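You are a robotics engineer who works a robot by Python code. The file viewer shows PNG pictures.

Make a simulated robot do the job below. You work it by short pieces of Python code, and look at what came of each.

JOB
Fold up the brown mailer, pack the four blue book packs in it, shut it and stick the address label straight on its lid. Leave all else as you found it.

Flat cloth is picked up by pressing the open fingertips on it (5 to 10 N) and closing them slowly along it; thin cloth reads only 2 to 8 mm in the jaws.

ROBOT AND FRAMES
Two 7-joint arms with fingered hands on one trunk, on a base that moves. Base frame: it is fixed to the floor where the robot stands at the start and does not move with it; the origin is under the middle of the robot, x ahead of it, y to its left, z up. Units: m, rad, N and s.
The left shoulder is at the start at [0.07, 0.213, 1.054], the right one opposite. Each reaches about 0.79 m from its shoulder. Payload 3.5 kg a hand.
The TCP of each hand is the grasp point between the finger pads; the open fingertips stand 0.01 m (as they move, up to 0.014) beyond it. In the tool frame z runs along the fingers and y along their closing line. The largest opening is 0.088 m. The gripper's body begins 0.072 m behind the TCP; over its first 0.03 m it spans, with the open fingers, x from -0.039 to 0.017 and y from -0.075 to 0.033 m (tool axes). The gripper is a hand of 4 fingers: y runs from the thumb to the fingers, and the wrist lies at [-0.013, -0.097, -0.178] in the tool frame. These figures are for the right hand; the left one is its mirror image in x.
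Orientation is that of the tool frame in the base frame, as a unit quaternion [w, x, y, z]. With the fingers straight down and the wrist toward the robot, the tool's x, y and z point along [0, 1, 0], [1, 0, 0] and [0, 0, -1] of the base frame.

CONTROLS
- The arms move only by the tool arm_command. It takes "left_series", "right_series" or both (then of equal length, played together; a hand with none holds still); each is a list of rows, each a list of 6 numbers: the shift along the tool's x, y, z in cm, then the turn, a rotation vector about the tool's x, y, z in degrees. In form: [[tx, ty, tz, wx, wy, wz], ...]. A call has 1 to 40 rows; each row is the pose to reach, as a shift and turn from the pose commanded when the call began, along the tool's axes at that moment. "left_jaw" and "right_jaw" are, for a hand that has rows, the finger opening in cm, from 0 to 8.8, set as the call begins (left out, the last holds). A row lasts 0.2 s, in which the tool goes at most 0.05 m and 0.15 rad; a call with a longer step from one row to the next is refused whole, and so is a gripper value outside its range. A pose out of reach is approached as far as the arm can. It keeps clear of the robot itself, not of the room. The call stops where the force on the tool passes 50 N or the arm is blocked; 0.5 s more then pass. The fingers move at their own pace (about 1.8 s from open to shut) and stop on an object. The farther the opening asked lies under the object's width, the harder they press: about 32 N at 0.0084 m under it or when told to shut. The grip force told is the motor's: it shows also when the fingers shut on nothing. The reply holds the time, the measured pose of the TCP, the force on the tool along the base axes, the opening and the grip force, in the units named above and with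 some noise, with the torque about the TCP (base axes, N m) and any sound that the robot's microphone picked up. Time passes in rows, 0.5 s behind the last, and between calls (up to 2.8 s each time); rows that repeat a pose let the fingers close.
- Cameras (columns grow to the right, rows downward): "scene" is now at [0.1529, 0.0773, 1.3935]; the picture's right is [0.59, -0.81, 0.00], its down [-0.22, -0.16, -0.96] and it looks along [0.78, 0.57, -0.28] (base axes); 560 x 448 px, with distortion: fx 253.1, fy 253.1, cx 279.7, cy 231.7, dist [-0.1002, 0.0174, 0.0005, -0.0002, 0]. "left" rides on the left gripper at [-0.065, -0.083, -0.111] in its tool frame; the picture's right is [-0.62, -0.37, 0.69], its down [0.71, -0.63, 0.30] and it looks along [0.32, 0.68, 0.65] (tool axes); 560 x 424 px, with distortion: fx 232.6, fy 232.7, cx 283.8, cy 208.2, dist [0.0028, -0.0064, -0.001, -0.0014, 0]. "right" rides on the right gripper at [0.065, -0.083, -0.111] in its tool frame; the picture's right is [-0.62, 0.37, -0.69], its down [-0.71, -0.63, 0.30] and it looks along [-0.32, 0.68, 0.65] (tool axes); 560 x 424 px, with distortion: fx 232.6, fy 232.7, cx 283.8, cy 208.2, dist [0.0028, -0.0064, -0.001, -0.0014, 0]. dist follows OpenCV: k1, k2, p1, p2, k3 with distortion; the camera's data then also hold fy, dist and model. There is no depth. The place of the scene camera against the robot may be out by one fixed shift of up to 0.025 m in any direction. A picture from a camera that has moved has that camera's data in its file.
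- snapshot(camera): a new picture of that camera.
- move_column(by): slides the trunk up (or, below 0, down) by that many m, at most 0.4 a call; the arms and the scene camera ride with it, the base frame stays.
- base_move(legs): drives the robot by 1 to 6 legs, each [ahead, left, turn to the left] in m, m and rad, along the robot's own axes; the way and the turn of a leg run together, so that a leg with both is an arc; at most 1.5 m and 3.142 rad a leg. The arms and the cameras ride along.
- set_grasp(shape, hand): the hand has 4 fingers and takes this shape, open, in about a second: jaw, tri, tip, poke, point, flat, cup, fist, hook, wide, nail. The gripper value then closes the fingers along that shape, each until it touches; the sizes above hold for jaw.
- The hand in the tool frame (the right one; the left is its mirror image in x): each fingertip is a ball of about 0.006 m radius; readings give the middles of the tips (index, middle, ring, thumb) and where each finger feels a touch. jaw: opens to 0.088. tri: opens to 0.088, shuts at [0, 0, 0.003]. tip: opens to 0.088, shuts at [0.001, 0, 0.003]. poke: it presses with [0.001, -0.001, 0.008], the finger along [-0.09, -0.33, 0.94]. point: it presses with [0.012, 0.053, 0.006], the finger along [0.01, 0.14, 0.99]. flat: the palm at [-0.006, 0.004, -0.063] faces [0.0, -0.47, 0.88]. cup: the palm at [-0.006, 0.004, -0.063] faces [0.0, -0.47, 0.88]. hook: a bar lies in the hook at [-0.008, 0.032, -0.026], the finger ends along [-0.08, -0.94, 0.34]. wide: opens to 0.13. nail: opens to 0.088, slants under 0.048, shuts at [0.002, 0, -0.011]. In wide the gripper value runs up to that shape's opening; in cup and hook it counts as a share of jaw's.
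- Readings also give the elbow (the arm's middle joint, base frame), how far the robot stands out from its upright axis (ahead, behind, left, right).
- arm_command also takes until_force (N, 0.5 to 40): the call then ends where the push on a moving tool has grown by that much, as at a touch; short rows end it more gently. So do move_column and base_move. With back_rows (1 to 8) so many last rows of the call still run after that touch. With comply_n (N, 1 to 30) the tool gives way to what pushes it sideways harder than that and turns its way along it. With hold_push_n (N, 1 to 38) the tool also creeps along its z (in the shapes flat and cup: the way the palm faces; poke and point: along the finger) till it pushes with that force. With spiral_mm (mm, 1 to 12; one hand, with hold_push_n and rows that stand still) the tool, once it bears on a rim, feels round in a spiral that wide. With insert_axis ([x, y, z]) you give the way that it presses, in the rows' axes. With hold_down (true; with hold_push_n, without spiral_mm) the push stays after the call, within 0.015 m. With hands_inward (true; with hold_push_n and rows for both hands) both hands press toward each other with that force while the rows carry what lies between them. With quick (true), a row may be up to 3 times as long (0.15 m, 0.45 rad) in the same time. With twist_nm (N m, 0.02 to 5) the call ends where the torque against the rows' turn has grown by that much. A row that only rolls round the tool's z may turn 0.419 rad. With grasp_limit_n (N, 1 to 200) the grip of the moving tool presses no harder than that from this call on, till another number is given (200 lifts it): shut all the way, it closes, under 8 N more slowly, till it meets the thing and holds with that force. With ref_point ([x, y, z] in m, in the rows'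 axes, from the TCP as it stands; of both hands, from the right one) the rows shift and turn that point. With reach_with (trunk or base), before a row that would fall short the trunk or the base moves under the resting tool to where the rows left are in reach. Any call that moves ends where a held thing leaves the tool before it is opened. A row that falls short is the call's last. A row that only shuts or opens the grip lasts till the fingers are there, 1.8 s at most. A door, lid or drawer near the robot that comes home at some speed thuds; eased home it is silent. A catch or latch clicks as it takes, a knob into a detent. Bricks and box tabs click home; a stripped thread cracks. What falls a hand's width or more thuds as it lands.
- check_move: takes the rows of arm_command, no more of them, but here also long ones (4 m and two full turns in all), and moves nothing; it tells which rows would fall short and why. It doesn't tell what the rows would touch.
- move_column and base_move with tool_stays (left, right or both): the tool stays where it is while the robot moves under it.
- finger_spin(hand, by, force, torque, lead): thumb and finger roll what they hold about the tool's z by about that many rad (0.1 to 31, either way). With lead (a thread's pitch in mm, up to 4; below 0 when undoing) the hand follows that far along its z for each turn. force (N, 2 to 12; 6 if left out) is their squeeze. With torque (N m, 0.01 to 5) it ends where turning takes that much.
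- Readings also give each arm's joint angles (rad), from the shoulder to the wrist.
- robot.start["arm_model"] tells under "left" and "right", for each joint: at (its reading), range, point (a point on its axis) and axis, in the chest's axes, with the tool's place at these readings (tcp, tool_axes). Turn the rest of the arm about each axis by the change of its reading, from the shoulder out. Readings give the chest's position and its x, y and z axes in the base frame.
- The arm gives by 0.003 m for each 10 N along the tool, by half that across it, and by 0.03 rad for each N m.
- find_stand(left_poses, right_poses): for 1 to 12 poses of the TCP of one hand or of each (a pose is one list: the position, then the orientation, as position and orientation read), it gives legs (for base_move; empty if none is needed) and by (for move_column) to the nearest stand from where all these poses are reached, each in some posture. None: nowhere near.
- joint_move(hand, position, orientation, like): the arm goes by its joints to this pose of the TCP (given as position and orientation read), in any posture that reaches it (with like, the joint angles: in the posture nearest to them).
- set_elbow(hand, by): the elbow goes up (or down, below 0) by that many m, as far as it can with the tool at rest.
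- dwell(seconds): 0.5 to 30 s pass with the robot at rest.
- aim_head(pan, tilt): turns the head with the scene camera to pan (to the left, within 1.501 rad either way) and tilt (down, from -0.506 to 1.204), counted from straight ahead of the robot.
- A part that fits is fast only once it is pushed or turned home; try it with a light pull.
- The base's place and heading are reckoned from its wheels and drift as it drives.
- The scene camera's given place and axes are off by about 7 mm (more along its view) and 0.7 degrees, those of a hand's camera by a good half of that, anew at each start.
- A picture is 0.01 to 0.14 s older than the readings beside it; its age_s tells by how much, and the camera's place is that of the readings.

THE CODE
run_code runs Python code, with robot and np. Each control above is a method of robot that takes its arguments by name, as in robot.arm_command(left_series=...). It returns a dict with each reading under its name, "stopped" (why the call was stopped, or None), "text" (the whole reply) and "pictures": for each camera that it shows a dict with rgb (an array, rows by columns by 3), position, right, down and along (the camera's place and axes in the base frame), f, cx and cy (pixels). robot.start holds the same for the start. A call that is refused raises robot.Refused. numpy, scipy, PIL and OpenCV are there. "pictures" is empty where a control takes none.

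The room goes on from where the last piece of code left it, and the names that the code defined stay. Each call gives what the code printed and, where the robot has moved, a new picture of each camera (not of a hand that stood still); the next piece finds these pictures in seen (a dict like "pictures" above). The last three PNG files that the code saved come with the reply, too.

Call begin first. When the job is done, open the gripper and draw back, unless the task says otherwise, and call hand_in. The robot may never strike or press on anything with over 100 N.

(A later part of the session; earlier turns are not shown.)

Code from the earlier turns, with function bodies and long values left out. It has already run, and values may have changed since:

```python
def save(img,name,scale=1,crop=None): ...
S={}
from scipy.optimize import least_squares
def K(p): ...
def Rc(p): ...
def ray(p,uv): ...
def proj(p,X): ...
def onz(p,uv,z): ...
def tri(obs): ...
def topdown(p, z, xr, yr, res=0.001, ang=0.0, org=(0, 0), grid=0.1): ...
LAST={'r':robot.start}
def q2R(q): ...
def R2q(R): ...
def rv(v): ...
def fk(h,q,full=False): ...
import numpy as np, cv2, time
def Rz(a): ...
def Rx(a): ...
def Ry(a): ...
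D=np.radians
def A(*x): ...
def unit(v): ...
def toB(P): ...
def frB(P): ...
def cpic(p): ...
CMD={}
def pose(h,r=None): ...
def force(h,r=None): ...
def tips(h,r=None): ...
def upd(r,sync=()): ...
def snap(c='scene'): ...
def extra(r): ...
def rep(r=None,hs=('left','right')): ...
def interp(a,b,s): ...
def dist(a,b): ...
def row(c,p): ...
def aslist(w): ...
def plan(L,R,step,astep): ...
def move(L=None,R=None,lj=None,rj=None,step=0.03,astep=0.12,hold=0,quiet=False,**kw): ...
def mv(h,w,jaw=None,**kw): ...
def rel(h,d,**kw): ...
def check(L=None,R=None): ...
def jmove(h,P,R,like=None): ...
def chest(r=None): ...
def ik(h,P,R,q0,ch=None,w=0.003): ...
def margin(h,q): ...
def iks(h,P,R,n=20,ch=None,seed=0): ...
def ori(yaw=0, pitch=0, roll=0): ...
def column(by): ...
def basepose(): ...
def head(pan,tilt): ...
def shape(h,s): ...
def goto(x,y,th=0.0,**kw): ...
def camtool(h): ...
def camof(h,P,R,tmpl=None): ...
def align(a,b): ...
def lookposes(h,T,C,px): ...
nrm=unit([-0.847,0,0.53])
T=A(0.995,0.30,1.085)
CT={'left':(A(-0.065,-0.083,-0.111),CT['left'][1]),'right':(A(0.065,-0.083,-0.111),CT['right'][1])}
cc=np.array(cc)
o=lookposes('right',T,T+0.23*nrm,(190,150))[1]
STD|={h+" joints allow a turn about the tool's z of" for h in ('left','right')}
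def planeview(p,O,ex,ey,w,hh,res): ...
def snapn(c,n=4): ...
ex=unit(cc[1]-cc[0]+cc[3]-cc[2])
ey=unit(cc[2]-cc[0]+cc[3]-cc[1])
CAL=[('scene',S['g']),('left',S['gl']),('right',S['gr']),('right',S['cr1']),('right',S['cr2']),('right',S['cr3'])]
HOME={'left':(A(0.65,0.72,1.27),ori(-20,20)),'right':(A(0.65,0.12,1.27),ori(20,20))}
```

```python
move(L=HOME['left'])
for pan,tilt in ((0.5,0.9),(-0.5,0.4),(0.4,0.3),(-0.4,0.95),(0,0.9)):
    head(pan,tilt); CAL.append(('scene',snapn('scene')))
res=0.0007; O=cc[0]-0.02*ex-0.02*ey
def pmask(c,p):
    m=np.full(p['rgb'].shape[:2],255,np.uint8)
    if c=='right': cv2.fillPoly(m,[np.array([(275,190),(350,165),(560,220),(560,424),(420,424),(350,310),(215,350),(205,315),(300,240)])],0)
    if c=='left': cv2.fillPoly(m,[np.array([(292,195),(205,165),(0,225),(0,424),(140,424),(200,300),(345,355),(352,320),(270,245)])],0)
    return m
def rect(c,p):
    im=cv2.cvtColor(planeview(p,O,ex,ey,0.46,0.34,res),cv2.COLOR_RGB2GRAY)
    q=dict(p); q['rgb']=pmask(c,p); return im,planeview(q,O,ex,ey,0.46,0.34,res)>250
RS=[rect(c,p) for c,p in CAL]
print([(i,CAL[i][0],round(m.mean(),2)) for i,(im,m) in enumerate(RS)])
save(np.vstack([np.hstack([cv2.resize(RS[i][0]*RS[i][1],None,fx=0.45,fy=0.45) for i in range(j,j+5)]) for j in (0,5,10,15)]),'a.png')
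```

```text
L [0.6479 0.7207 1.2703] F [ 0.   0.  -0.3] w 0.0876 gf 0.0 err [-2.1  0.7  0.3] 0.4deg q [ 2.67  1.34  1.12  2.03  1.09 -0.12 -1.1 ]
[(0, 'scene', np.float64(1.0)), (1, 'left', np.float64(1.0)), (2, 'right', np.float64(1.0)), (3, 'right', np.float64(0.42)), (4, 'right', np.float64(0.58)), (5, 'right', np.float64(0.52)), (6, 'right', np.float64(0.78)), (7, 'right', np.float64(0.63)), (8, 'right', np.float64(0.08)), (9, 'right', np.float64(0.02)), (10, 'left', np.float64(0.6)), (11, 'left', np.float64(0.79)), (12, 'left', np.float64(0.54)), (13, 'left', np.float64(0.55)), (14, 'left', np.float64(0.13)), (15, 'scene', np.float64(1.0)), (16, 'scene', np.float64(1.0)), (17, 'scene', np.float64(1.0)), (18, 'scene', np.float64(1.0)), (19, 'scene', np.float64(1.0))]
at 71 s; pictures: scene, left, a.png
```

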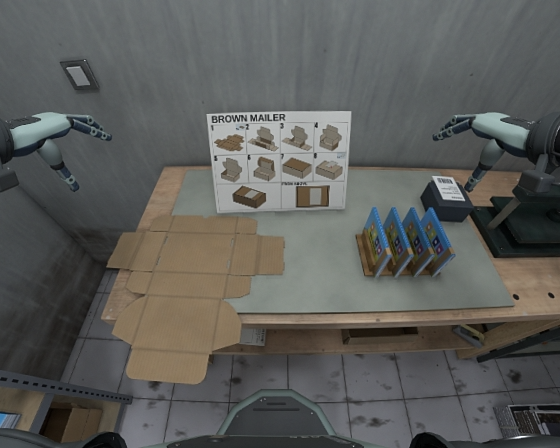

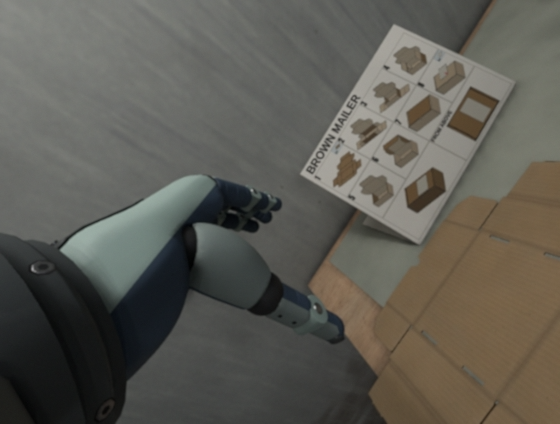

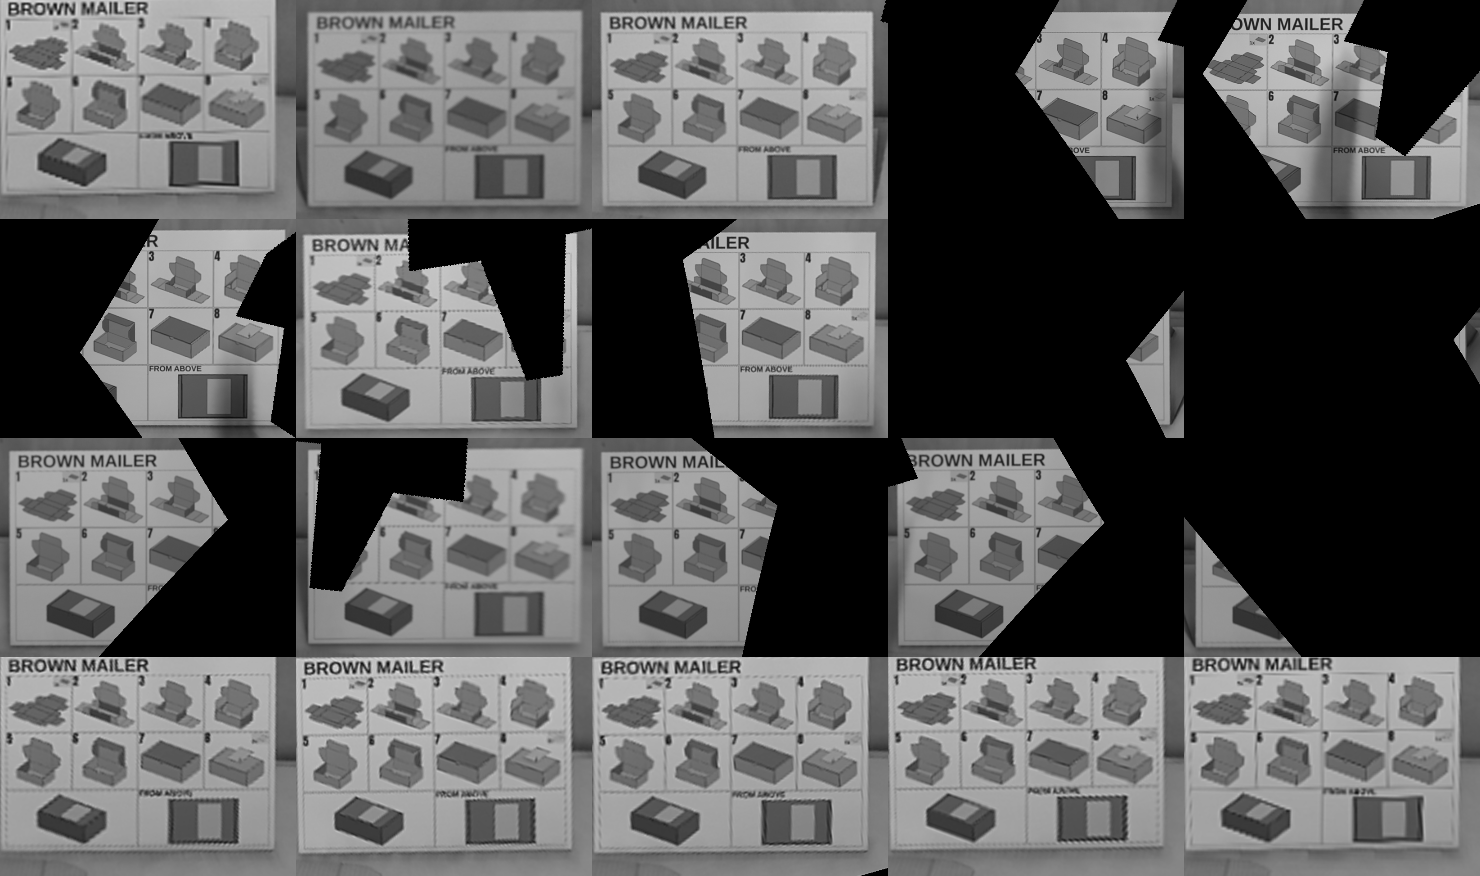

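```python
def match(RS,refi,pts,hw=28,sr=40,thr=0.8,blur=2.0):
    ref=cv2.GaussianBlur(RS[refi][0].astype(np.float32),(0,0),blur); obs=[]
    for i,(im,m) in enumerate(RS):
        g=cv2.GaussianBlur(im.astype(np.float32),(0,0),blur); g=cv2.copyMakeBorder(g,80,80,80,80,cv2.BORDER_REPLICATE); mm=np.pad(m,80)
        for k,(x,y) in enumerate(pts):
            t=ref[y-hw:y+hw+1,x-hw:x+hw+1]; w=g[y+80-hw-sr:y+80+hw+sr+1,x+80-hw-sr:x+80+hw+sr+1]
            c=cv2.matchTemplate(w,t,cv2.TM_CCOEFF_NORMED); _,mx,_,(a,b)=cv2.minMaxLoc(c)
            if mx<thr or min(a,b)<1 or max(a,b)>2*sr-1: continue
            xx,yy=x+a-sr,y+b-sr
            if not mm[yy+80-hw:yy+80+hw,xx+80-hw:xx+80+hw].all(): continue
            dx=0.5*(c[b,a-1]-c[b,a+1])/(c[b,a-1]-2*c[b,a]+c[b,a+1]); dy=0.5*(c[b-1,a]-c[b+1,a])/(c[b-1,a]-2*c[b,a]+c[b+1,a])
            obs.append((i,k,xx+dx,yy+dy))
    return obs
g=cv2.GaussianBlur(RS[2][0],(0,0),3); mk=np.zeros_like(g); mk[55:-55,60:-60]=255
pts=cv2.goodFeaturesToTrack(g,70,0.03,35,mask=mk,blockSize=21)[:,0].astype(int)
ob=match(RS,2,pts)
OBS=[(i,k,proj(CAL[i][1],O+x*res*ex+y*res*ey)[0]) for i,k,x,y in ob]
X0=np.array([O+x*res*ex+y*res*ey for x,y in pts]); print(len(pts),len(OBS))
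# table-plane points by the same method
ZT=0.893
def rect2(c,p):
    im=cv2.cvtColor(topdown(p,ZT,(0.45,0.9),(0.35,0.95),0.0007,grid=0),cv2.COLOR_RGB2GRAY)
    q=dict(p); q['rgb']=pmask(c,p); return im,topdown(q,ZT,(0.45,0.9),(0.35,0.95),0.0007,grid=0)>250
def corr(c,p,par):
    q=dict(p); M=Rc(p); v=par[c]; q['position']=p['position']+M@v[:3]+(par['shift'] if c=='scene' else 0); M=M@rv(v[3:]); q['right'],q['down'],q['along']=M.T; return q
def unpack(x): return {'scene':x[:6],'left':x[6:12],'right':x[12:18],'shift':x[18:21]}
def solve(OBS,X0):
    I=np.array([o[0] for o in OBS]);Kk=np.array([o[1] for o in OBS]);UV=np.array([o[2] for o in OBS])
    def f(x):
        par=unpack(x); X=x[21:].reshape(-1,3); out=np.zeros_like(UV)
        for i in set(I): out[I==i]=proj(corr(CAL[i][0],CAL[i][1],par),X[Kk[I==i]])-UV[I==i]
        pr=x[:21]/np.r_[[0.007]*3,[0.012]*3,[0.004]*3,[0.007]*3,[0.004]*3,[0.007]*3,[0.012]*3]
        return np.r_[np.nan_to_num(out).ravel(),pr*1.5,(X-X0).ravel()*3]
    s=least_squares(f,np.r_[np.zeros(21),X0.ravel()],loss='soft_l1',f_scale=0.7,max_nfev=30,x_scale=0.01)
    e=s.fun[:2*len(I)].reshape(-1,2)
    print([(int(i),int((I==i).sum()),float(np.round(np.median(np.linalg.norm(e[I==i],axis=1)),2))) for i in sorted(set(I))])
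    return unpack(s.x),s.x[21:].reshape(-1,3)
PAR,XC=solve(OBS,X0); print(PAR)
save(np.hstack([topdown(corr(*CAL[i],PAR),ZT,(0.35,0.95),(0.35,0.98),0.001,grid=0.05) for i in (19,14)]),'a.png')
```

```text
68 843
[(0, 63, 0.11), (1, 68, 0.25), (2, 68, 0.32), (3, 19, 0.7), (4, 28, 0.28), (5, 31, 0.67), (6, 43, 0.56), (7, 39, 0.35), (10, 43, 0.58), (11, 42, 0.32), (12, 37, 0.33), (13, 39, 0.36), (14, 1, 0.39), (15, 63, 0.11), (16, 66, 0.1), (17, 67, 0.1), (18, 63, 0.11), (19, 63, 0.11)]
{'scene': array([ 0.0008,  0.0008,  0.0048, -0.01  ,  0.0051,  0.0015]), 'left': array([ 0.0001, -0.0036, -0.0053, -0.0011, -0.0023, -0.002 ]), 'right': array([ 0.0047, -0.0027, -0.0072, -0.0015,  0.004 , -0.0078]), 'shift': array([-0.0025, -0.0109, -0.011 ])}
at 71 s; pictures: a.png
```

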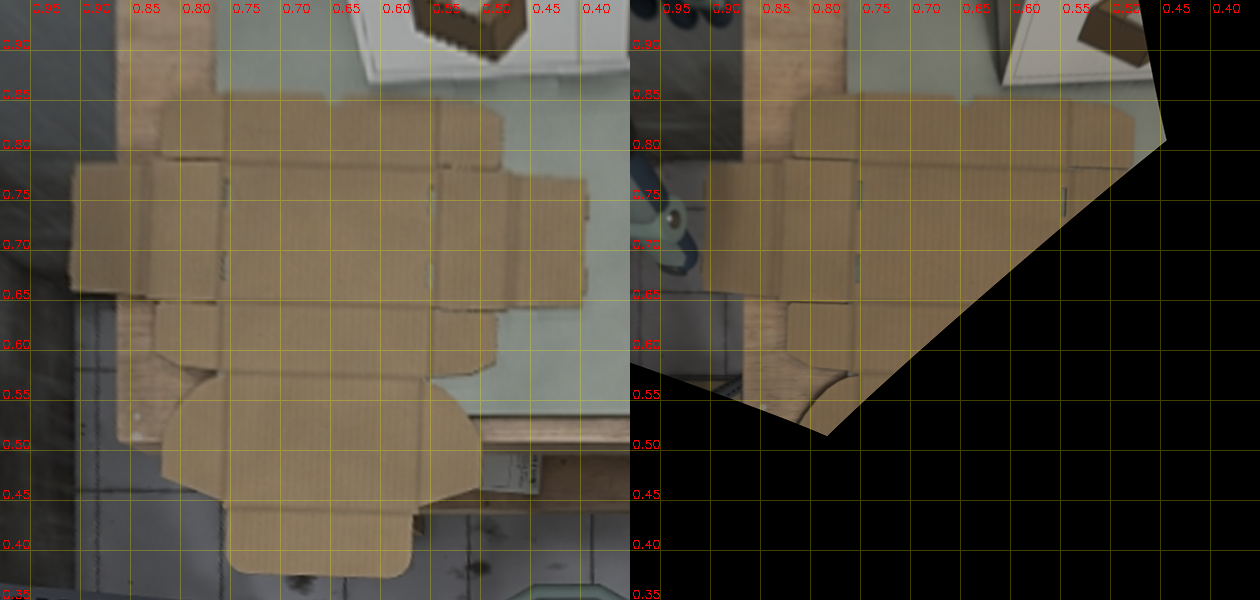

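```python
def snap(c='scene'): return corr(c,cpic(robot.snapshot(camera=c)['pictures'][c]),PAR)
def touches(r=None):
    r=r or LAST['r']; return {k:v for k,v in r.items() if 'touch' in k or 'feel' in k}
move(R=(A(0.63,0.30,1.0),ori(0,0)),rj=0)
move(R=(A(0.63,0.30,0.925),ori(0,0)),hold=3)
print(LAST['r']['right_fingertips'])
r=rel('right',A(0,0,-0.04),step=0.002,until_force=2.0); print(r['text']); print(tips('right'))
r=upd(robot.dwell(seconds=1)); rep(r); print(tips('right'))
```

```text
R [0.6304 0.3054 1.0006] F [-0.2 -0.1  0.2] w 0.0002 gf 12.0 err [0.4 5.4 0.6] 0.3deg q [2.08 0.4  0.89 2.18 1.   0.51 0.11]
R [0.6312 0.3022 0.9239] F [-0.1  0.3  0. ] w 0.0002 gf 32.0 err [ 1.2  2.2 -1.1] 0.3deg q [1.87 0.36 0.8  2.07 0.87 0.69 0.02]
   {'left_mean force': [0.13, 0.05, 0.35], 'right_mean force': [0.14, 0.05, -0.29]}
[[0.0049, -0.0028, 0.0023], [-0.0086, 0.0002, 0.0019], [-0.0231, 0.0021, 0.0002], [-0.0006, 0.0066, -0.0009]]
STOPPED: stopped in row 14 (right hand): the force on the tool changed by as much as was asked; the commanded pose now lies on the row's line, as far along as the tool got
R [0.6328 0.303  0.901 ] F [0.2 0.1 0.8] w 0.0002 gf 31.3 err [0. 0. 0.] 0.0deg q [ 1.81  0.34  0.77  2.02  0.81  0.73 -0.01]
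   {'stopped in row 14 (right hand)': "the force on the tool changed by as much as was asked; the commanded pose now lies on the row's line, as far along as the tool got"}
t: 79.0
left_position: [0.2815, 0.9302, 1.27]
left_orientation: [0.116, 0.665, 0.727, 0.128]
left_wrist_force: [0.2, -0.6, -0.2]
left_wrist_torque: [-0.03, 0.03, 0.0]
left_grip_width: 0.0876
left_grip_force: 0.1
left_shape: jaw
left_fingertips: [[-0.0047, 0.0488, 0.0019], [0.0088, 0.0503, 0.0039], [0.0219, 0.0492, 0.0002], [0.0001, -0.0502, 0.0014]]
left_joint angles: [2.674, 1.344, 1.122, 2.037, 1.093, -0.115, -1.101]
left_elbow: [-0.1249, 0.9475, 1.3326]
right_position: [0.4445, 0.5428, 0.901]
right_orientation: [0.0, 0.538, 0.843, 0.002]
right_wrist_force: [0.1, 0.2, 0.8]
right_wrist_torque: [-0.02, 0.0, 0.0]
right_grip_width: 0.0002
right_grip_force: 31.3
right_shape: jaw
right_fingertips: [[0.0051, -0.0042, 0.0001], [-0.0086, 0.0002, 0.0019], [-0.0231, 0.0021, 0.0002], [-0.0006, 0.0087, -0.0027]]
right_joint angles: [1.813, 0.342, 0.766, 2.025, 0.813, 0.73, -0.014]
right_elbow: [0.416, 0.3315, 1.305]
right joints allow a turn about the tool's z of: [3.316, -3.665]
trunk travel left (down, up): [-0.819, 0.021]
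robot x, y, heading: [-0.0309, 0.4509, 0.442]
stands out: [0.545, 0.265, 0.565, 0.361]
chest position: [-0.0243, 0.4519, 1.2561]
chest axes: [[0.9044, 0.4267, -0.0027], [-0.4267, 0.9044, -0.0011], [0.002, 0.0022, 1.0]]
head pan, tilt: [0.002, 0.902]
stopped in row 14 (right hand): the force on the tool changed by as much as was asked; the commanded pose now lies on the row's line, as far along as the tool got
[[0.6286 0.3081 0.9009]
 [0.633  0.2944 0.8991]
 [0.6348 0.2799 0.9008]
 [0.6415 0.3024 0.9037]]
L [0.6495 0.7231 1.2701] F [-0.4 -0.3  0.2] w 0.0876 gf 0.1 err [-0.5  3.1  0.1] 0.1deg q [ 2.67  1.34  1.12  2.04  1.09 -0.12 -1.1 ]
R [0.6312 0.3034 0.9007] F [ 1.1 -0.2  1.7] w 0.0002 gf 32.4 err [-1.6  0.4 -0.3] 0.0deg q [ 1.81  0.34  0.77  2.03  0.81  0.73 -0.01]
   {'left_mean force': [-0.18, 0.09, -0.14], 'right_mean force': [0.48, 0.3, 1.03]}
[[0.627  0.3085 0.9006]
 [0.6314 0.2948 0.8988]
 [0.6332 0.2803 0.9005]
 [0.6399 0.3028 0.9034]]
at 80 s; pictures: scene, right
```

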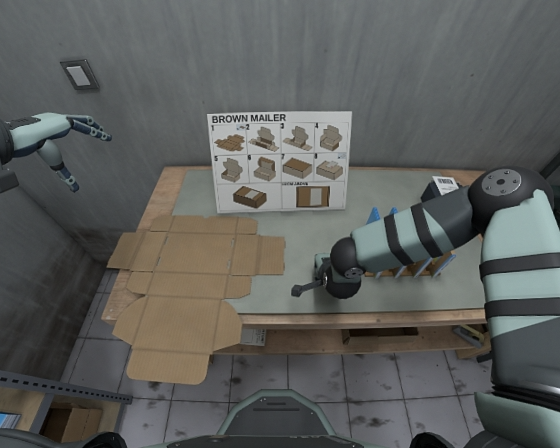

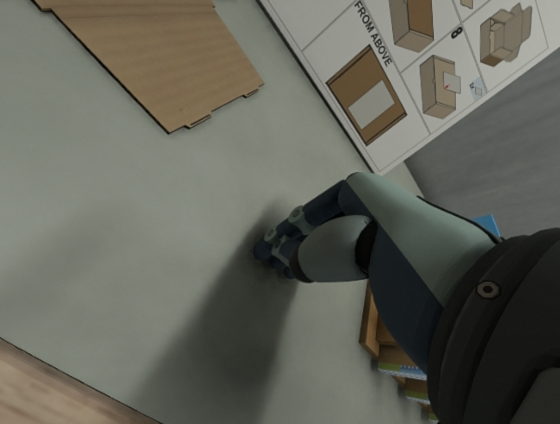

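```python
rel('right',A(0,0,0.15),jaw=8.8)
head(0,0.75); p=snap(); print(p['position'])
Pv=A(0.60,0.46,1.30); d=unit(p['position']-Pv)
# tool x toward the head camera
yv=A(0,1,0); zv=np.cross(d,yv); Rv=np.array([d,yv,unit(zv)]).T; Rv=rv(d*D(0))@Rv
for a in (0,20,40,60):
    Rt=rv(d*D(-a))@Rv; q,e=ik('right',Pv,Rt,LAST['r']['right_joint angles']); print(a,Rt[:,2],q,e)
```

```text
R [0.6307 0.3025 1.049 ] F [ 0.1 -0.3 -1.1] w 0.0816 gf 0.0 err [-2.1 -0.5 -2. ] 0.0deg q [2.22 0.43 0.93 2.22 1.03 0.37 0.12]
[0.327  0.4089 1.5249]
0 [-0.6357  0.     -0.7719] [ 2.133   0.1599  1.1456  1.0237  0.1339 -1.5741 -0.7541] 0.0002812104742595856
20 [-0.6352  0.3385 -0.6942] [ 1.9941  0.4411  1.3735  1.3442  0.186  -1.1984 -0.746 ] 0.00018225662378907372
40 [-0.558   0.6362 -0.5329] [ 1.8383  0.6564  1.4489  1.632  -0.033  -0.8335 -0.6436] 0.00013690207917756972
60 [-0.4135  0.8571 -0.3072] [ 1.7394  0.7806  1.3674  1.8667 -0.3355 -0.4645 -0.6336] 0.00012766712914951328
at 84 s; pictures: scene, right
```

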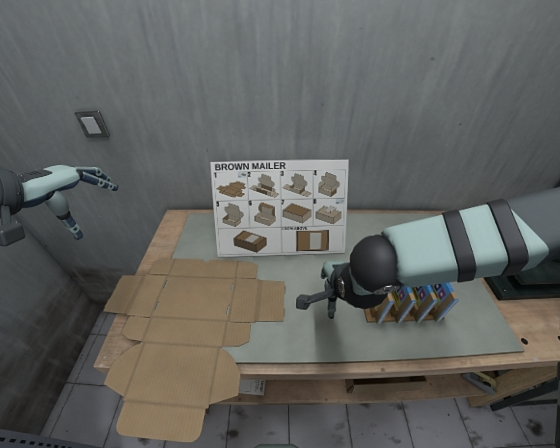

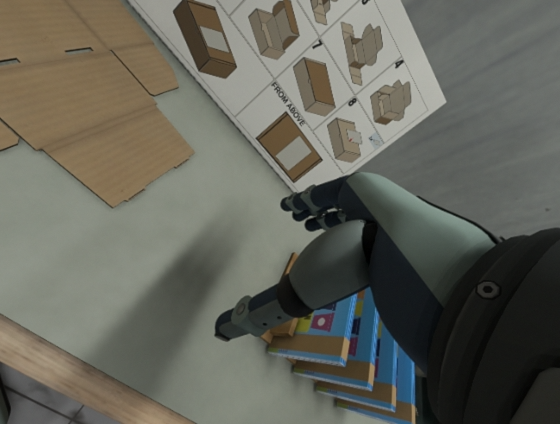

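```python
yv=unit(yv-d*(d@yv)); Rv=np.array([d,yv,np.cross(d,yv)]).T; Rt=rv(d*D(-60))@Rv
move(R=[(A(0.62,0.30,1.2),ori(30,0)),(Pv,Rt)])
def handview(h,p,x=0.0):
    P,R=pose(h); O_=P+R@A(x,-0.14,-0.2)
    im=planeview(p,O_,R[:,1],R[:,2],0.26,0.23,0.0006)
    ov=im.copy()
    for t in np.arange(-0.14,0.121,0.02): j=int((t+0.14)/0.0006); cv2.line(ov,(j,0),(j,999),(255,255,0) if abs(t)>1e-6 else (255,0,0),1)
    for t in np.arange(-0.2,0.03,0.02): j=int((t+0.2)/0.0006); cv2.line(ov,(0,j),(999,j),(255,255,0) if abs(t)>1e-6 else (255,0,0),1)
    im=cv2.addWeighted(im,0.75,ov,0.25,0)
    for t in LAST['r'][h+'_fingertips']: cv2.circle(im,(int((t[1]+0.14)/0.0006),int((t[2]+0.2)/0.0006)),2,(255,0,255),-1)
    return im
ims=[]; TIPS={}
for s,j in (('jaw',None),('jaw',3),('jaw',0.4),('poke',None),('point',None),('flat',None),('hook',None),('wide',None),('nail',3),('nail',0.3),('tip',0.3),('fist',None)):
    if LAST['r']['right_shape']!=s: shape('right',s)
    if j is not None: mv('right',CMD['right'],jaw=j,hold=6,quiet=True)
    upd(robot.dwell(seconds=0.6))
    im=handview('right',snapn('scene',2)); cv2.putText(im,f'{s} {j}',(250,20),0,0.7,(255,0,0),2); ims.append(im); TIPS[(s,j)]=LAST['r']['right_fingertips']; print(s,j,LAST['r']['right_grip_width'],TIPS[(s,j)])
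save(np.vstack([np.hstack(ims[:3]),np.hstack(ims[3:6])]),'a.png'); save(np.vstack([np.hstack(ims[6:9]),np.hstack(ims[9:])]),'b.png')
```

```text
R [0.5967 0.4605 1.2997] F [ 0.1 -0.6 -0.2] w 0.0818 gf 0.1 err [-3.3  0.5 -0.3] 0.1deg q [ 1.71  0.78  1.39  1.86 -0.36 -0.5  -0.69]
jaw None 0.0818 [[0.0051, 0.0481, 0.0032], [-0.0092, 0.0499, 0.0029], [-0.0235, 0.0501, -0.0008], [0.0007, -0.0507, 0.0005]]
jaw 3 0.0292 [[0.0059, 0.0209, 0.0034], [-0.009, 0.0211, 0.003], [-0.0237, 0.0205, -0.0002], [-0.0003, -0.0209, 0.0036]]
jaw 0.4 0.004 [[0.005, 0.0078, 0.0029], [-0.0092, 0.0084, 0.0032], [-0.0233, 0.0073, 0.0002], [0.0004, -0.0092, 0.0026]]
poke None 0.0001 [[0.0021, -0.0015, 0.0016], [-0.0078, -0.0028, -0.0399], [-0.0211, -0.0064, -0.045], [0.0064, -0.0032, -0.033]]
point None 0.0001 [[0.0111, 0.0488, 0.002], [-0.0079, -0.0055, -0.0481], [-0.0205, -0.0069, -0.0529], [0.0154, 0.0259, -0.0219]]
flat None 0.0001 [[0.0091, 0.0781, -0.017], [-0.0093, 0.0886, -0.0151], [-0.0268, 0.0818, -0.0201], [0.0341, 0.0472, -0.0392]]
hook None 0.0401 [[0.0074, 0.0277, -0.0139], [-0.0088, 0.0309, -0.0089], [-0.0243, 0.0256, -0.0122], [0.0414, 0.0398, -0.0346]]
wide None 0.1299 [[0.0049, 0.0696, -0.0114], [-0.0098, 0.0703, -0.0107], [-0.0233, 0.0709, -0.0132], [-0.0001, -0.0713, -0.0129]]
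nail 3 0.0303 [[0.0003, 0.0214, -0.0112], [-0.0079, -0.004, -0.0405], [-0.0211, -0.0066, -0.0454], [-0.0001, -0.0204, -0.012]]
nail 0.3 0.003 [[0.0031, 0.0069, -0.0112], [-0.007, -0.0025, -0.039], [-0.0211, -0.0066, -0.0454], [0.0014, -0.0081, -0.0108]]
tip 0.3 0.0028 [[0.0012, 0.007, 0.0035], [-0.007, -0.0025, -0.039], [-0.0211, -0.0066, -0.0454], [0.0004, -0.0077, 0.0025]]
fist None 0.0805 [[0.005, -0.0038, -0.0485], [-0.0078, -0.0054, -0.048], [-0.0214, -0.0075, -0.0528], [0.0169, 0.0161, -0.0153]]
at 122 s; pictures: scene, right, a.png, b.png
```

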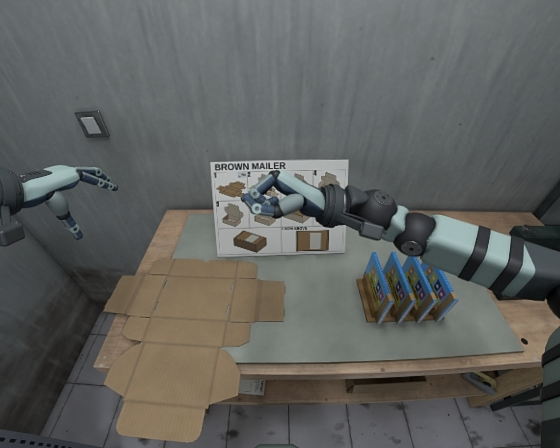

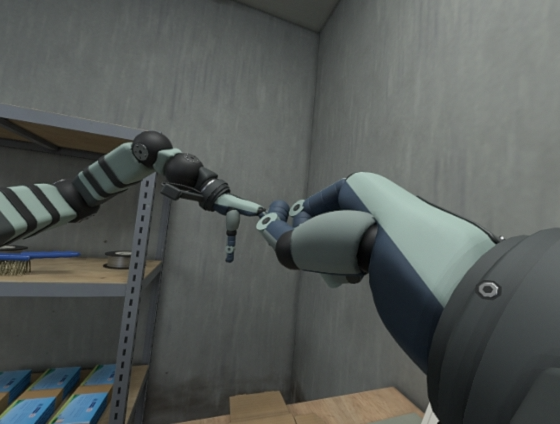

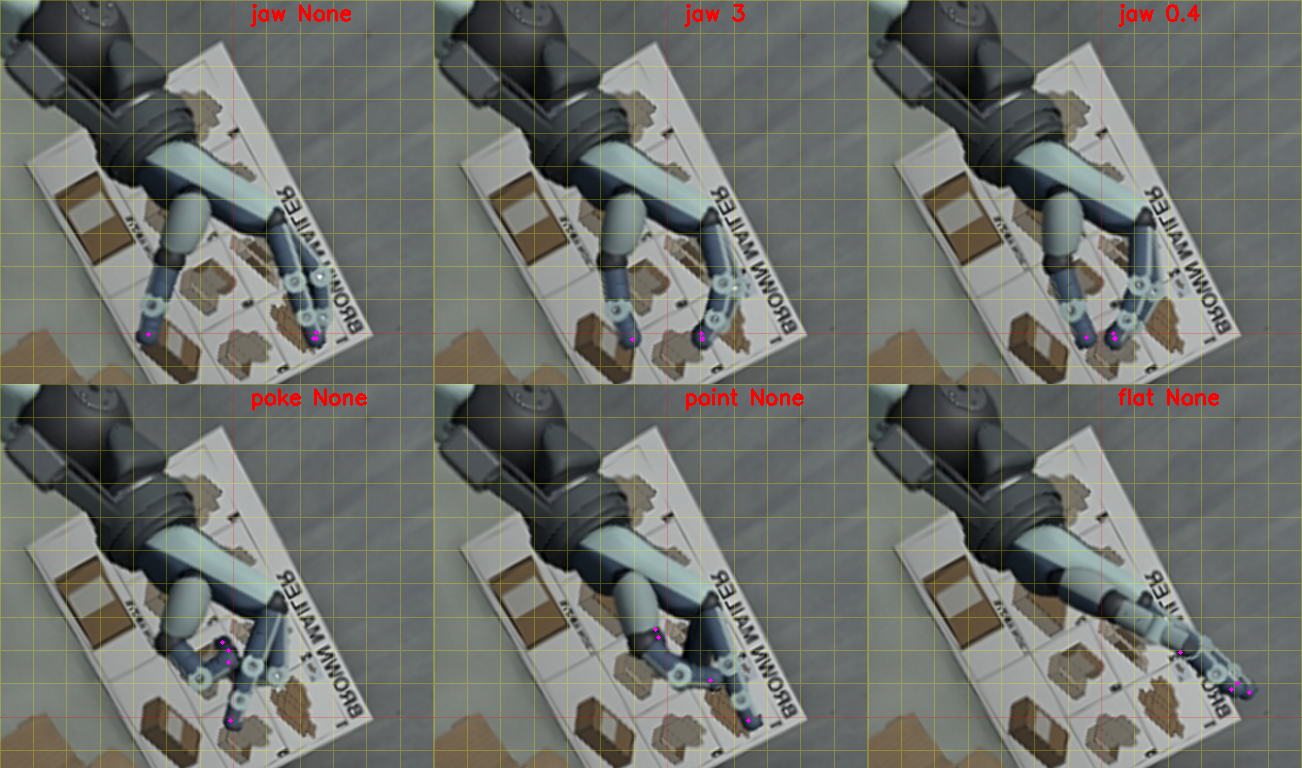

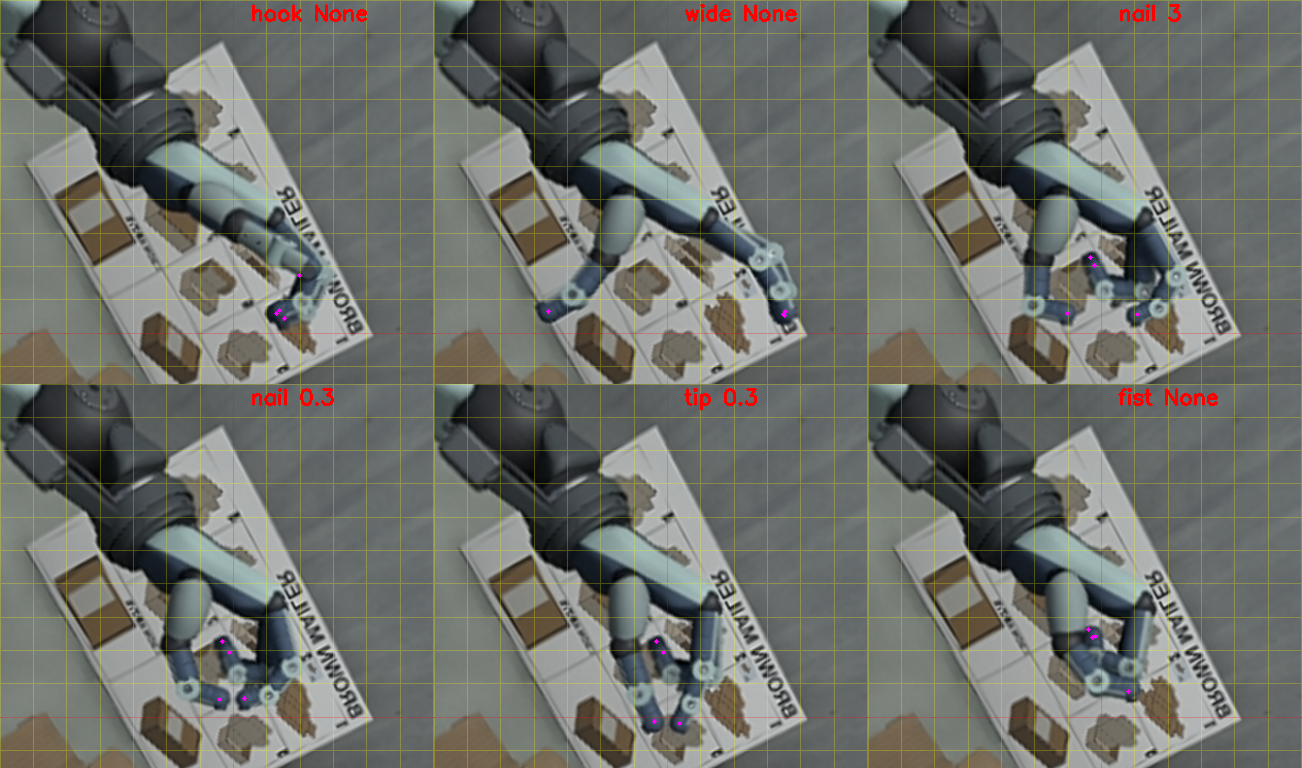

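```python
shape('right','jaw')
move(L=(A(0.55,0.88,1.25),ori(-10,10)))
move(R=(A(0.70,0.45,1.2),ori(35,-10)))
ZB=0.895; B=[]
for P,Rr in ((A(0.70,0.45,1.12),ori(35,-15)),(A(0.72,0.60,1.10),ori(35,-15)),(A(0.55,0.50,1.12),ori(35,-20))):
    move(R=(P,Rr),hold=2); B.append(snapn('right'))
for i,n in enumerate('abc'): save(topdown(B[i],ZB,(0.36,0.88),(0.38,0.93),0.0005,grid=0.05),n+'.png')
```

```text
OFF TARGET left (np.float64(0.07133958676562188), np.float64(0.09593694137537938))
L [0.5878 0.82   1.2581] F [-0.3  0.4  0. ] w 0.0876 gf 0.1 err [0. 0. 0.] 0.0deg q [ 2.83  1.53  1.17  1.94  1.47 -0.18 -1.31]
   {'left hand out of reach, approached as far as the arm can': 'row 5 (row 5: joint 1, 5 at its end (1 is at the shoulder); short by 0.021 m and 0.035 rad)'}
R [0.6976 0.4523 1.1975] F [-0.2 -0.4 -0.2] w 0.0866 gf 0.0 err [-2.4  2.3 -2.5] 0.3deg q [ 2.4   0.04  0.95  1.4   0.74 -0.55 -0.61]
R [0.6983 0.4491 1.1173] F [-0.1  1.3  0.2] w 0.0866 gf 0.0 err [-1.7 -0.9 -2.7] 0.2deg q [ 2.26 -0.01  0.89  1.4   0.7  -0.48 -0.6 ]
   {'left_mean force': [0.02, -0.02, 0.03], 'right_mean force': [-0.18, 0.03, 0.13]}
OFF TARGET right (np.float64(0.05109862756917066), np.float64(0.00397364063654029))
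R [0.7101 0.55   1.1039] F [ 0.2 -0.1  0.1] w 0.0866 gf 0.0 err [0. 0. 0.] 0.0deg q [ 2.11 -0.36  0.87  0.93  0.75 -0.64 -0.6 ]
   {'right hand out of reach, approached as far as the arm can': "row 5 (row 5: the arm would meet the robot's body; short by 0.025 m and 0.0 rad)"}
R [0.5491 0.5008 1.1219] F [ 0.4 -0.3  0.5] w 0.0866 gf 0.0 err [-0.9  0.8  1.9] 0.3deg q [ 2.35 -0.04  1.2   1.8   0.9  -0.38 -0.24]
   {'left_mean force': [-0.13, -0.17, 0.01], 'right_mean force': [0.03, -0.16, -0.04]}
at 134 s; pictures: scene, right, left, a.png, b.png, c.png
```

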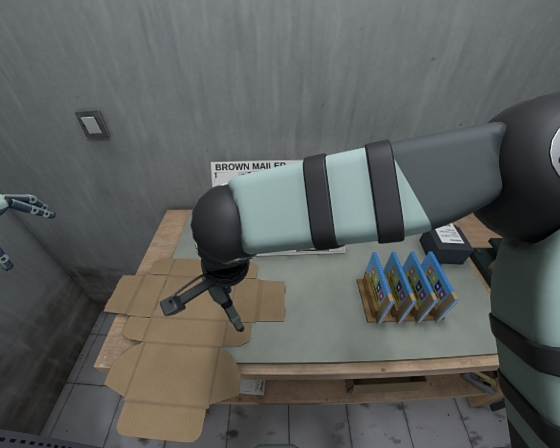

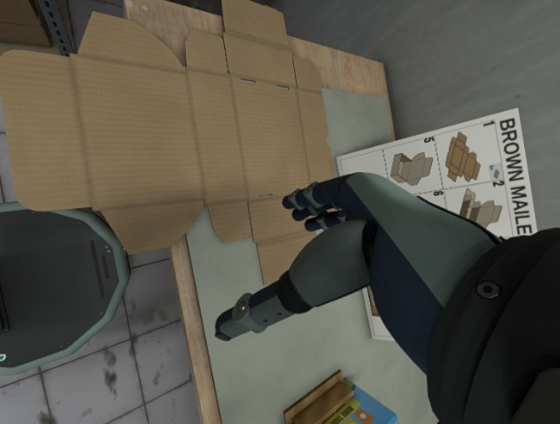

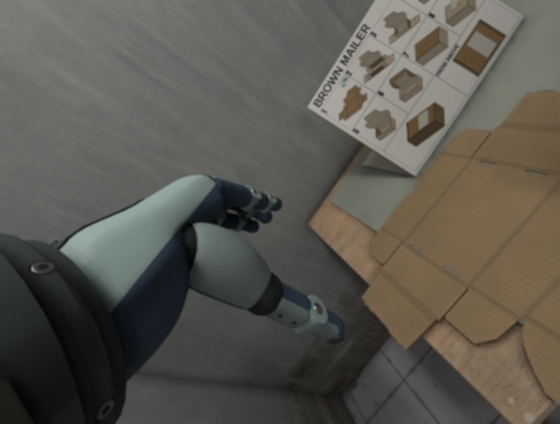

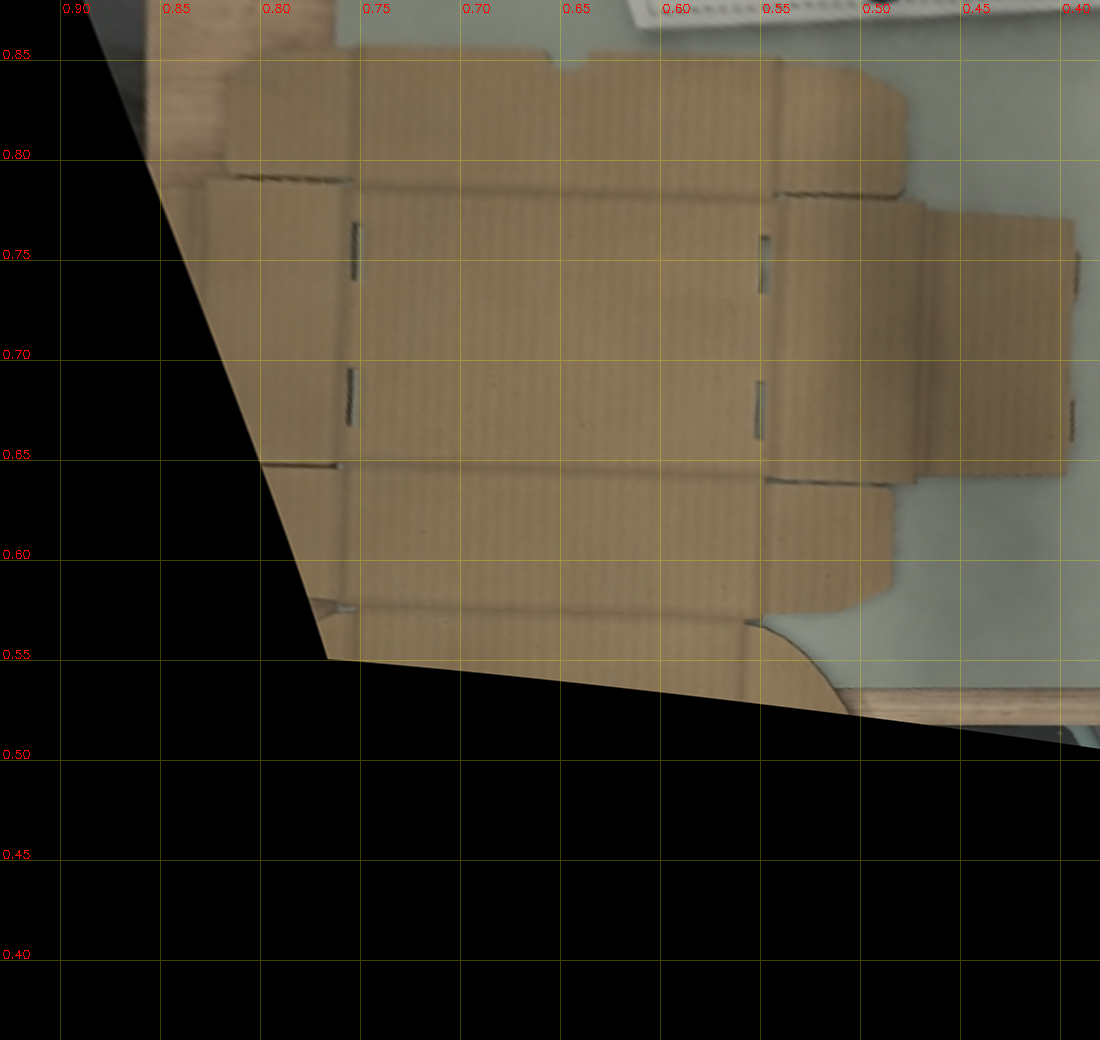

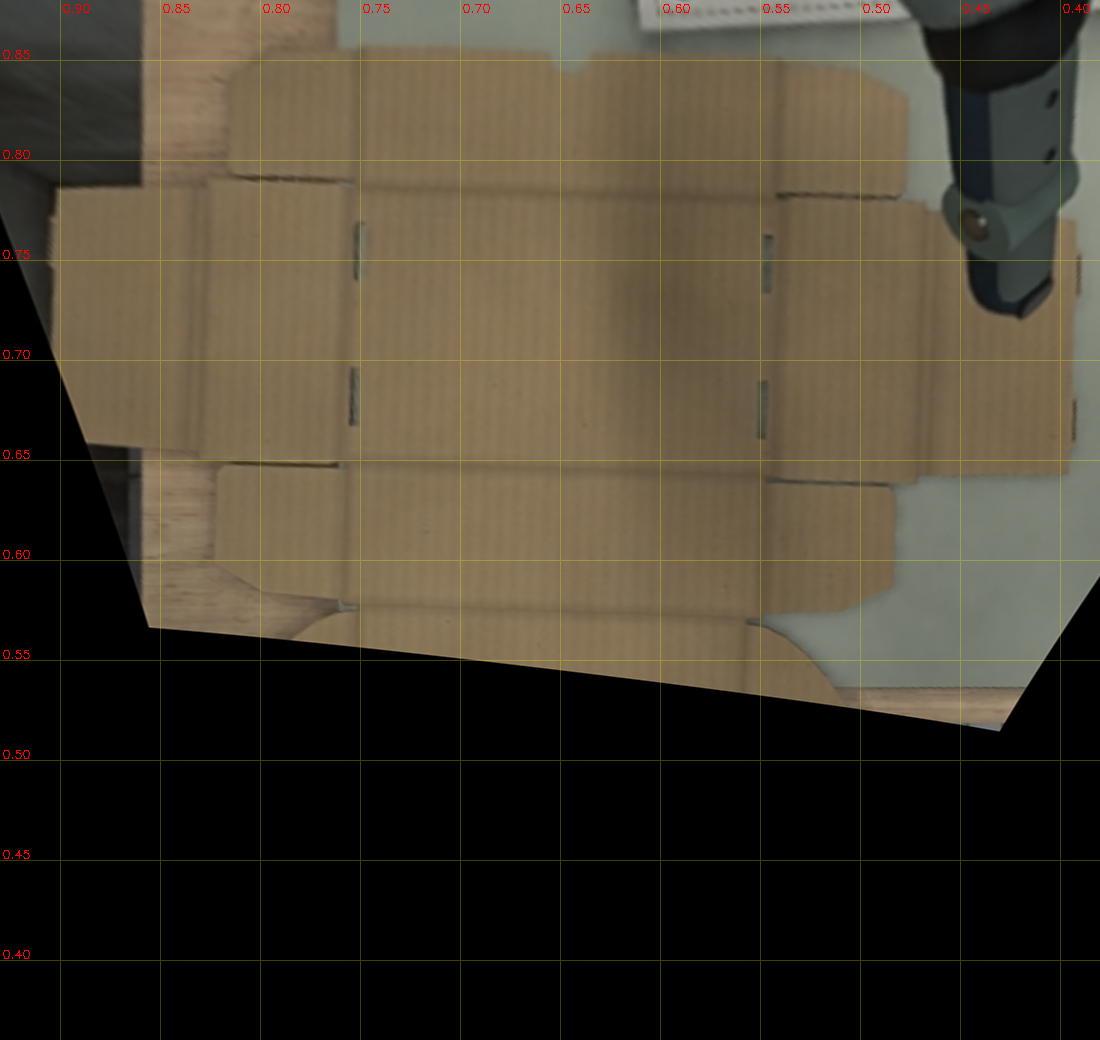

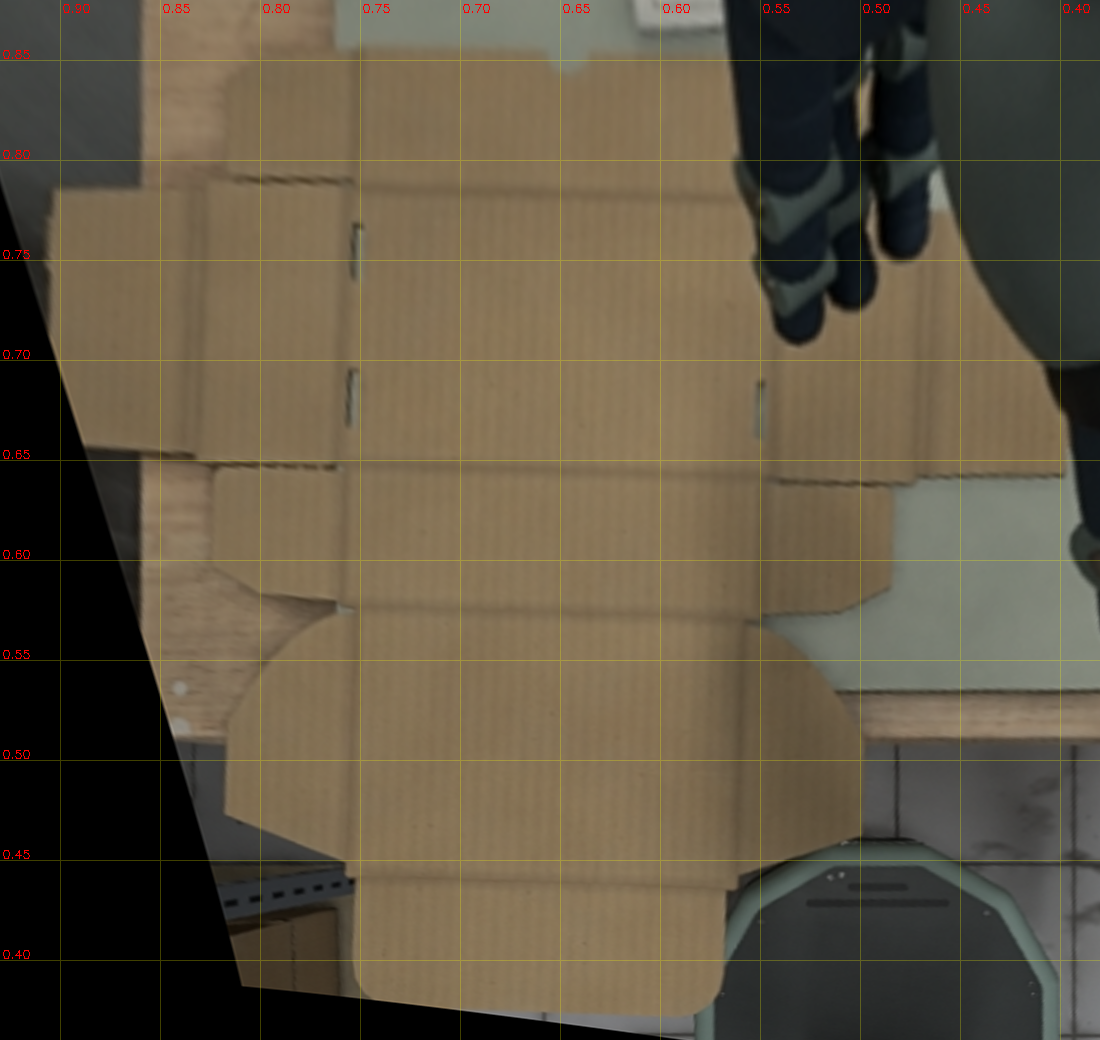

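```python
mod=r'''
HX,HY=0.0685,0.108
def blank(st):
    """st: x,y,z,yaw (deg) and crease angles (deg). +x of the blank = its front wall. a = +y side, b = -y side"""
    g=lambda k:D(st.get(k,0)); out={}; fr={}
    Rf=Rz(D(st['yaw']))@Ry(g('pitch'))@Rx(g('roll')); F=(A(st['x'],st['y'],st.get('z',0.894)),Rf)
    def child(par,o,dirang,ang): return (par[0]+par[1]@A(o[0],o[1],0),par[1]@Rz(D(dirang))@Ry(-ang))
    def add(n,f,poly): fr[n]=f; out[n]=f[0]+np.array([[p[0],p[1],0] for p in poly])@f[1].T
    rc=lambda l,h:[(0,-h),(l,-h),(l,h),(0,h)]
    add('floor',F,[(-HX,-HY),(HX,-HY),(HX,HY),(-HX,HY)])
    f=child(F,(HX,0),0,g('F')); add('F',f,[(0,-.1055),(.07,-.1055),(.07,-.011),(.06,0),(.07,.011),(.07,.1055),(0,.1055)])
    b=child(F,(-HX,0),180,g('B')); add('B',b,rc(.071,.1055))
    for n,par,sg in (('Fa',f,1),('Fb',f,-1),('Ba',b,-1),('Bb',b,1)):
        add(n,child(par,(0,sg*.1055),sg*90,g(n)),[(0,-sg*.004),(.063,-sg*.004),(.063,-sg*.054),(.04,-sg*.067),(0,-sg*.068)])
    l=child(b,(.071,0),0,g('L')); add('L',l,rc(.136,.0975))
    for n,sg in (('Wa',-1),('Wb',1)):
        add(n,child(l,(0,sg*.0975),sg*90,g(n)),[(x,-sg*y) for x,y in ((0,.003),(.012,.005),(.025,.014),(.042,.031),(.056,.052),(.062,.068),(.062,.108),(0,.129))])
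    add('T',child(l,(.136,0),0,g('T')),[(0,-.093),(.048,-.093),(.06,-.087),(.066,-.075),(.066,.075),(.06,.087),(.048,.093),(0,.093)])
    for s,sg in (('a',1),('b',-1)):
        o=child(F,(0,sg*HY),sg*90,g('O'+s)); add('O'+s,o,rc(.071,.0705))
        p=child(o,(.071,0),0,g('I'+s)/2); add('S'+s,p,rc(.006,.0655))
        add('I'+s,child(p,(.006,0),0,g('I'+s)/2),[(0,-.0655),(.069,-.0655),(.069,-.047),(.072,-.046),(.072,-.027),(.069,-.026),(.069,.026),(.072,.027),(.072,.046),(.069,.047),(.069,.0655),(0,.0655)])
    return out,fr
def bp(n,x,y=0,z=0,**kw):
    f=blank({**BX,**kw})[1][n]; return f[0]+f[1]@A(x,y,z)
def overlay(p,st=None,scale=2,crop=None,pts=(),only=None,alpha=0.55):
    im=cv2.resize(p['rgb'],None,fx=scale,fy=scale,interpolation=cv2.INTER_CUBIC); ov=im.copy()
    for n,poly in blank(st or BX)[0].items():
        if only is not None and n not in only: continue
        for a,b in zip(poly,np.roll(poly,-1,0)):
            uv=(proj(p,np.linspace(a,b,8))+0.5)*scale-0.5
            for u0,u1 in zip(uv[:-1],uv[1:]):
                if np.isfinite([u0,u1]).all(): cv2.line(ov,tuple(int(x*8) for x in u0),tuple(int(x*8) for x in u1),(0,255,0),1,cv2.LINE_AA,3)
    im=cv2.addWeighted(im,1-alpha,ov,alpha,0)
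    for X in pts:
        u=(proj(p,X)[0]+0.5)*scale-0.5
        if np.isfinite(u).all(): cv2.circle(im,(int(u[0]),int(u[1])),3,(255,0,255),-1)
    if crop is not None: im=im[int(crop[1]*scale):int(crop[3]*scale),int(crop[0]*scale):int(crop[2]*scale)]
    return im
def autocrop(p,st=None,m=15):
    uv=proj(p,np.vstack(list(blank(st or BX)[0].values()))); H,W=p['rgb'].shape[:2]
    if not np.isfinite(uv).any(): return (0,0,W,H)
    a=np.nanmin(uv,0)-m;b=np.nanmax(uv,0)+m
    c=(int(max(0,a[0])),int(max(0,a[1])),int(min(W,b[0])),int(min(H,b[1])))
    return c if c[2]-c[0]>30 and c[3]-c[1]>30 else (0,0,W,H)
V={}
def look(cams=('scene','left','right'),size=1000,new=True,alpha=0.55,pts=(),only=None):
    for c,n in zip(cams,'abc'):
        if new: V[c]=snapn(c,2)
        cr=autocrop(V[c]); s=max(1,min(6,int(size/max(cr[2]-cr[0],cr[3]-cr[1])+0.3)))
        save(overlay(V[c],scale=s,crop=cr,alpha=alpha,pts=pts,only=only),n+'.png'); print(n,c,'crop',cr,'scale',s)
'''
open('mod.py','w').write(mod); exec(mod)
BX=dict(x=0.7147,y=0.651,yaw=-1.75,z=0.895)
save(overlay(B[2]),'a.png'); save(overlay(B[0]),'b.png')
move(R=(A(0.69,0.33,1.05),ori(70,10)))
shape('right','nail'); mv('right',CMD['right'],jaw=4,hold=6); print(LAST['r']['right_fingertips'])
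p=snapn('right'); save(p['rgb'],'c.png',5,(190,160,370,340))
```

```text
R [0.6912 0.3303 1.0526] F [-0.1 -1.1  0.4] w 0.0866 gf 0.0 err [1.2 0.3 2.6] 0.2deg q [ 2.03  0.7   0.85  1.74  0.25 -0.36 -1.53]
R [0.6914 0.3303 1.0527] F [-0.3  0.9  0.8] w 0.0409 gf 0.1 err [1.4 0.3 2.7] 0.3deg q [ 2.03  0.7   0.85  1.74  0.25 -0.36 -1.53]
   {'left_mean force': [-0.07, 0.05, 0.03], 'right_mean force': [-0.08, 0.03, -0.14]}
[[0.0009, 0.0259, -0.0105], [-0.0079, -0.0027, -0.0385], [-0.021, -0.0065, -0.0463], [0.0004, -0.0269, -0.0124]]
at 140 s; pictures: scene, right, a.png, b.png, c.png
```

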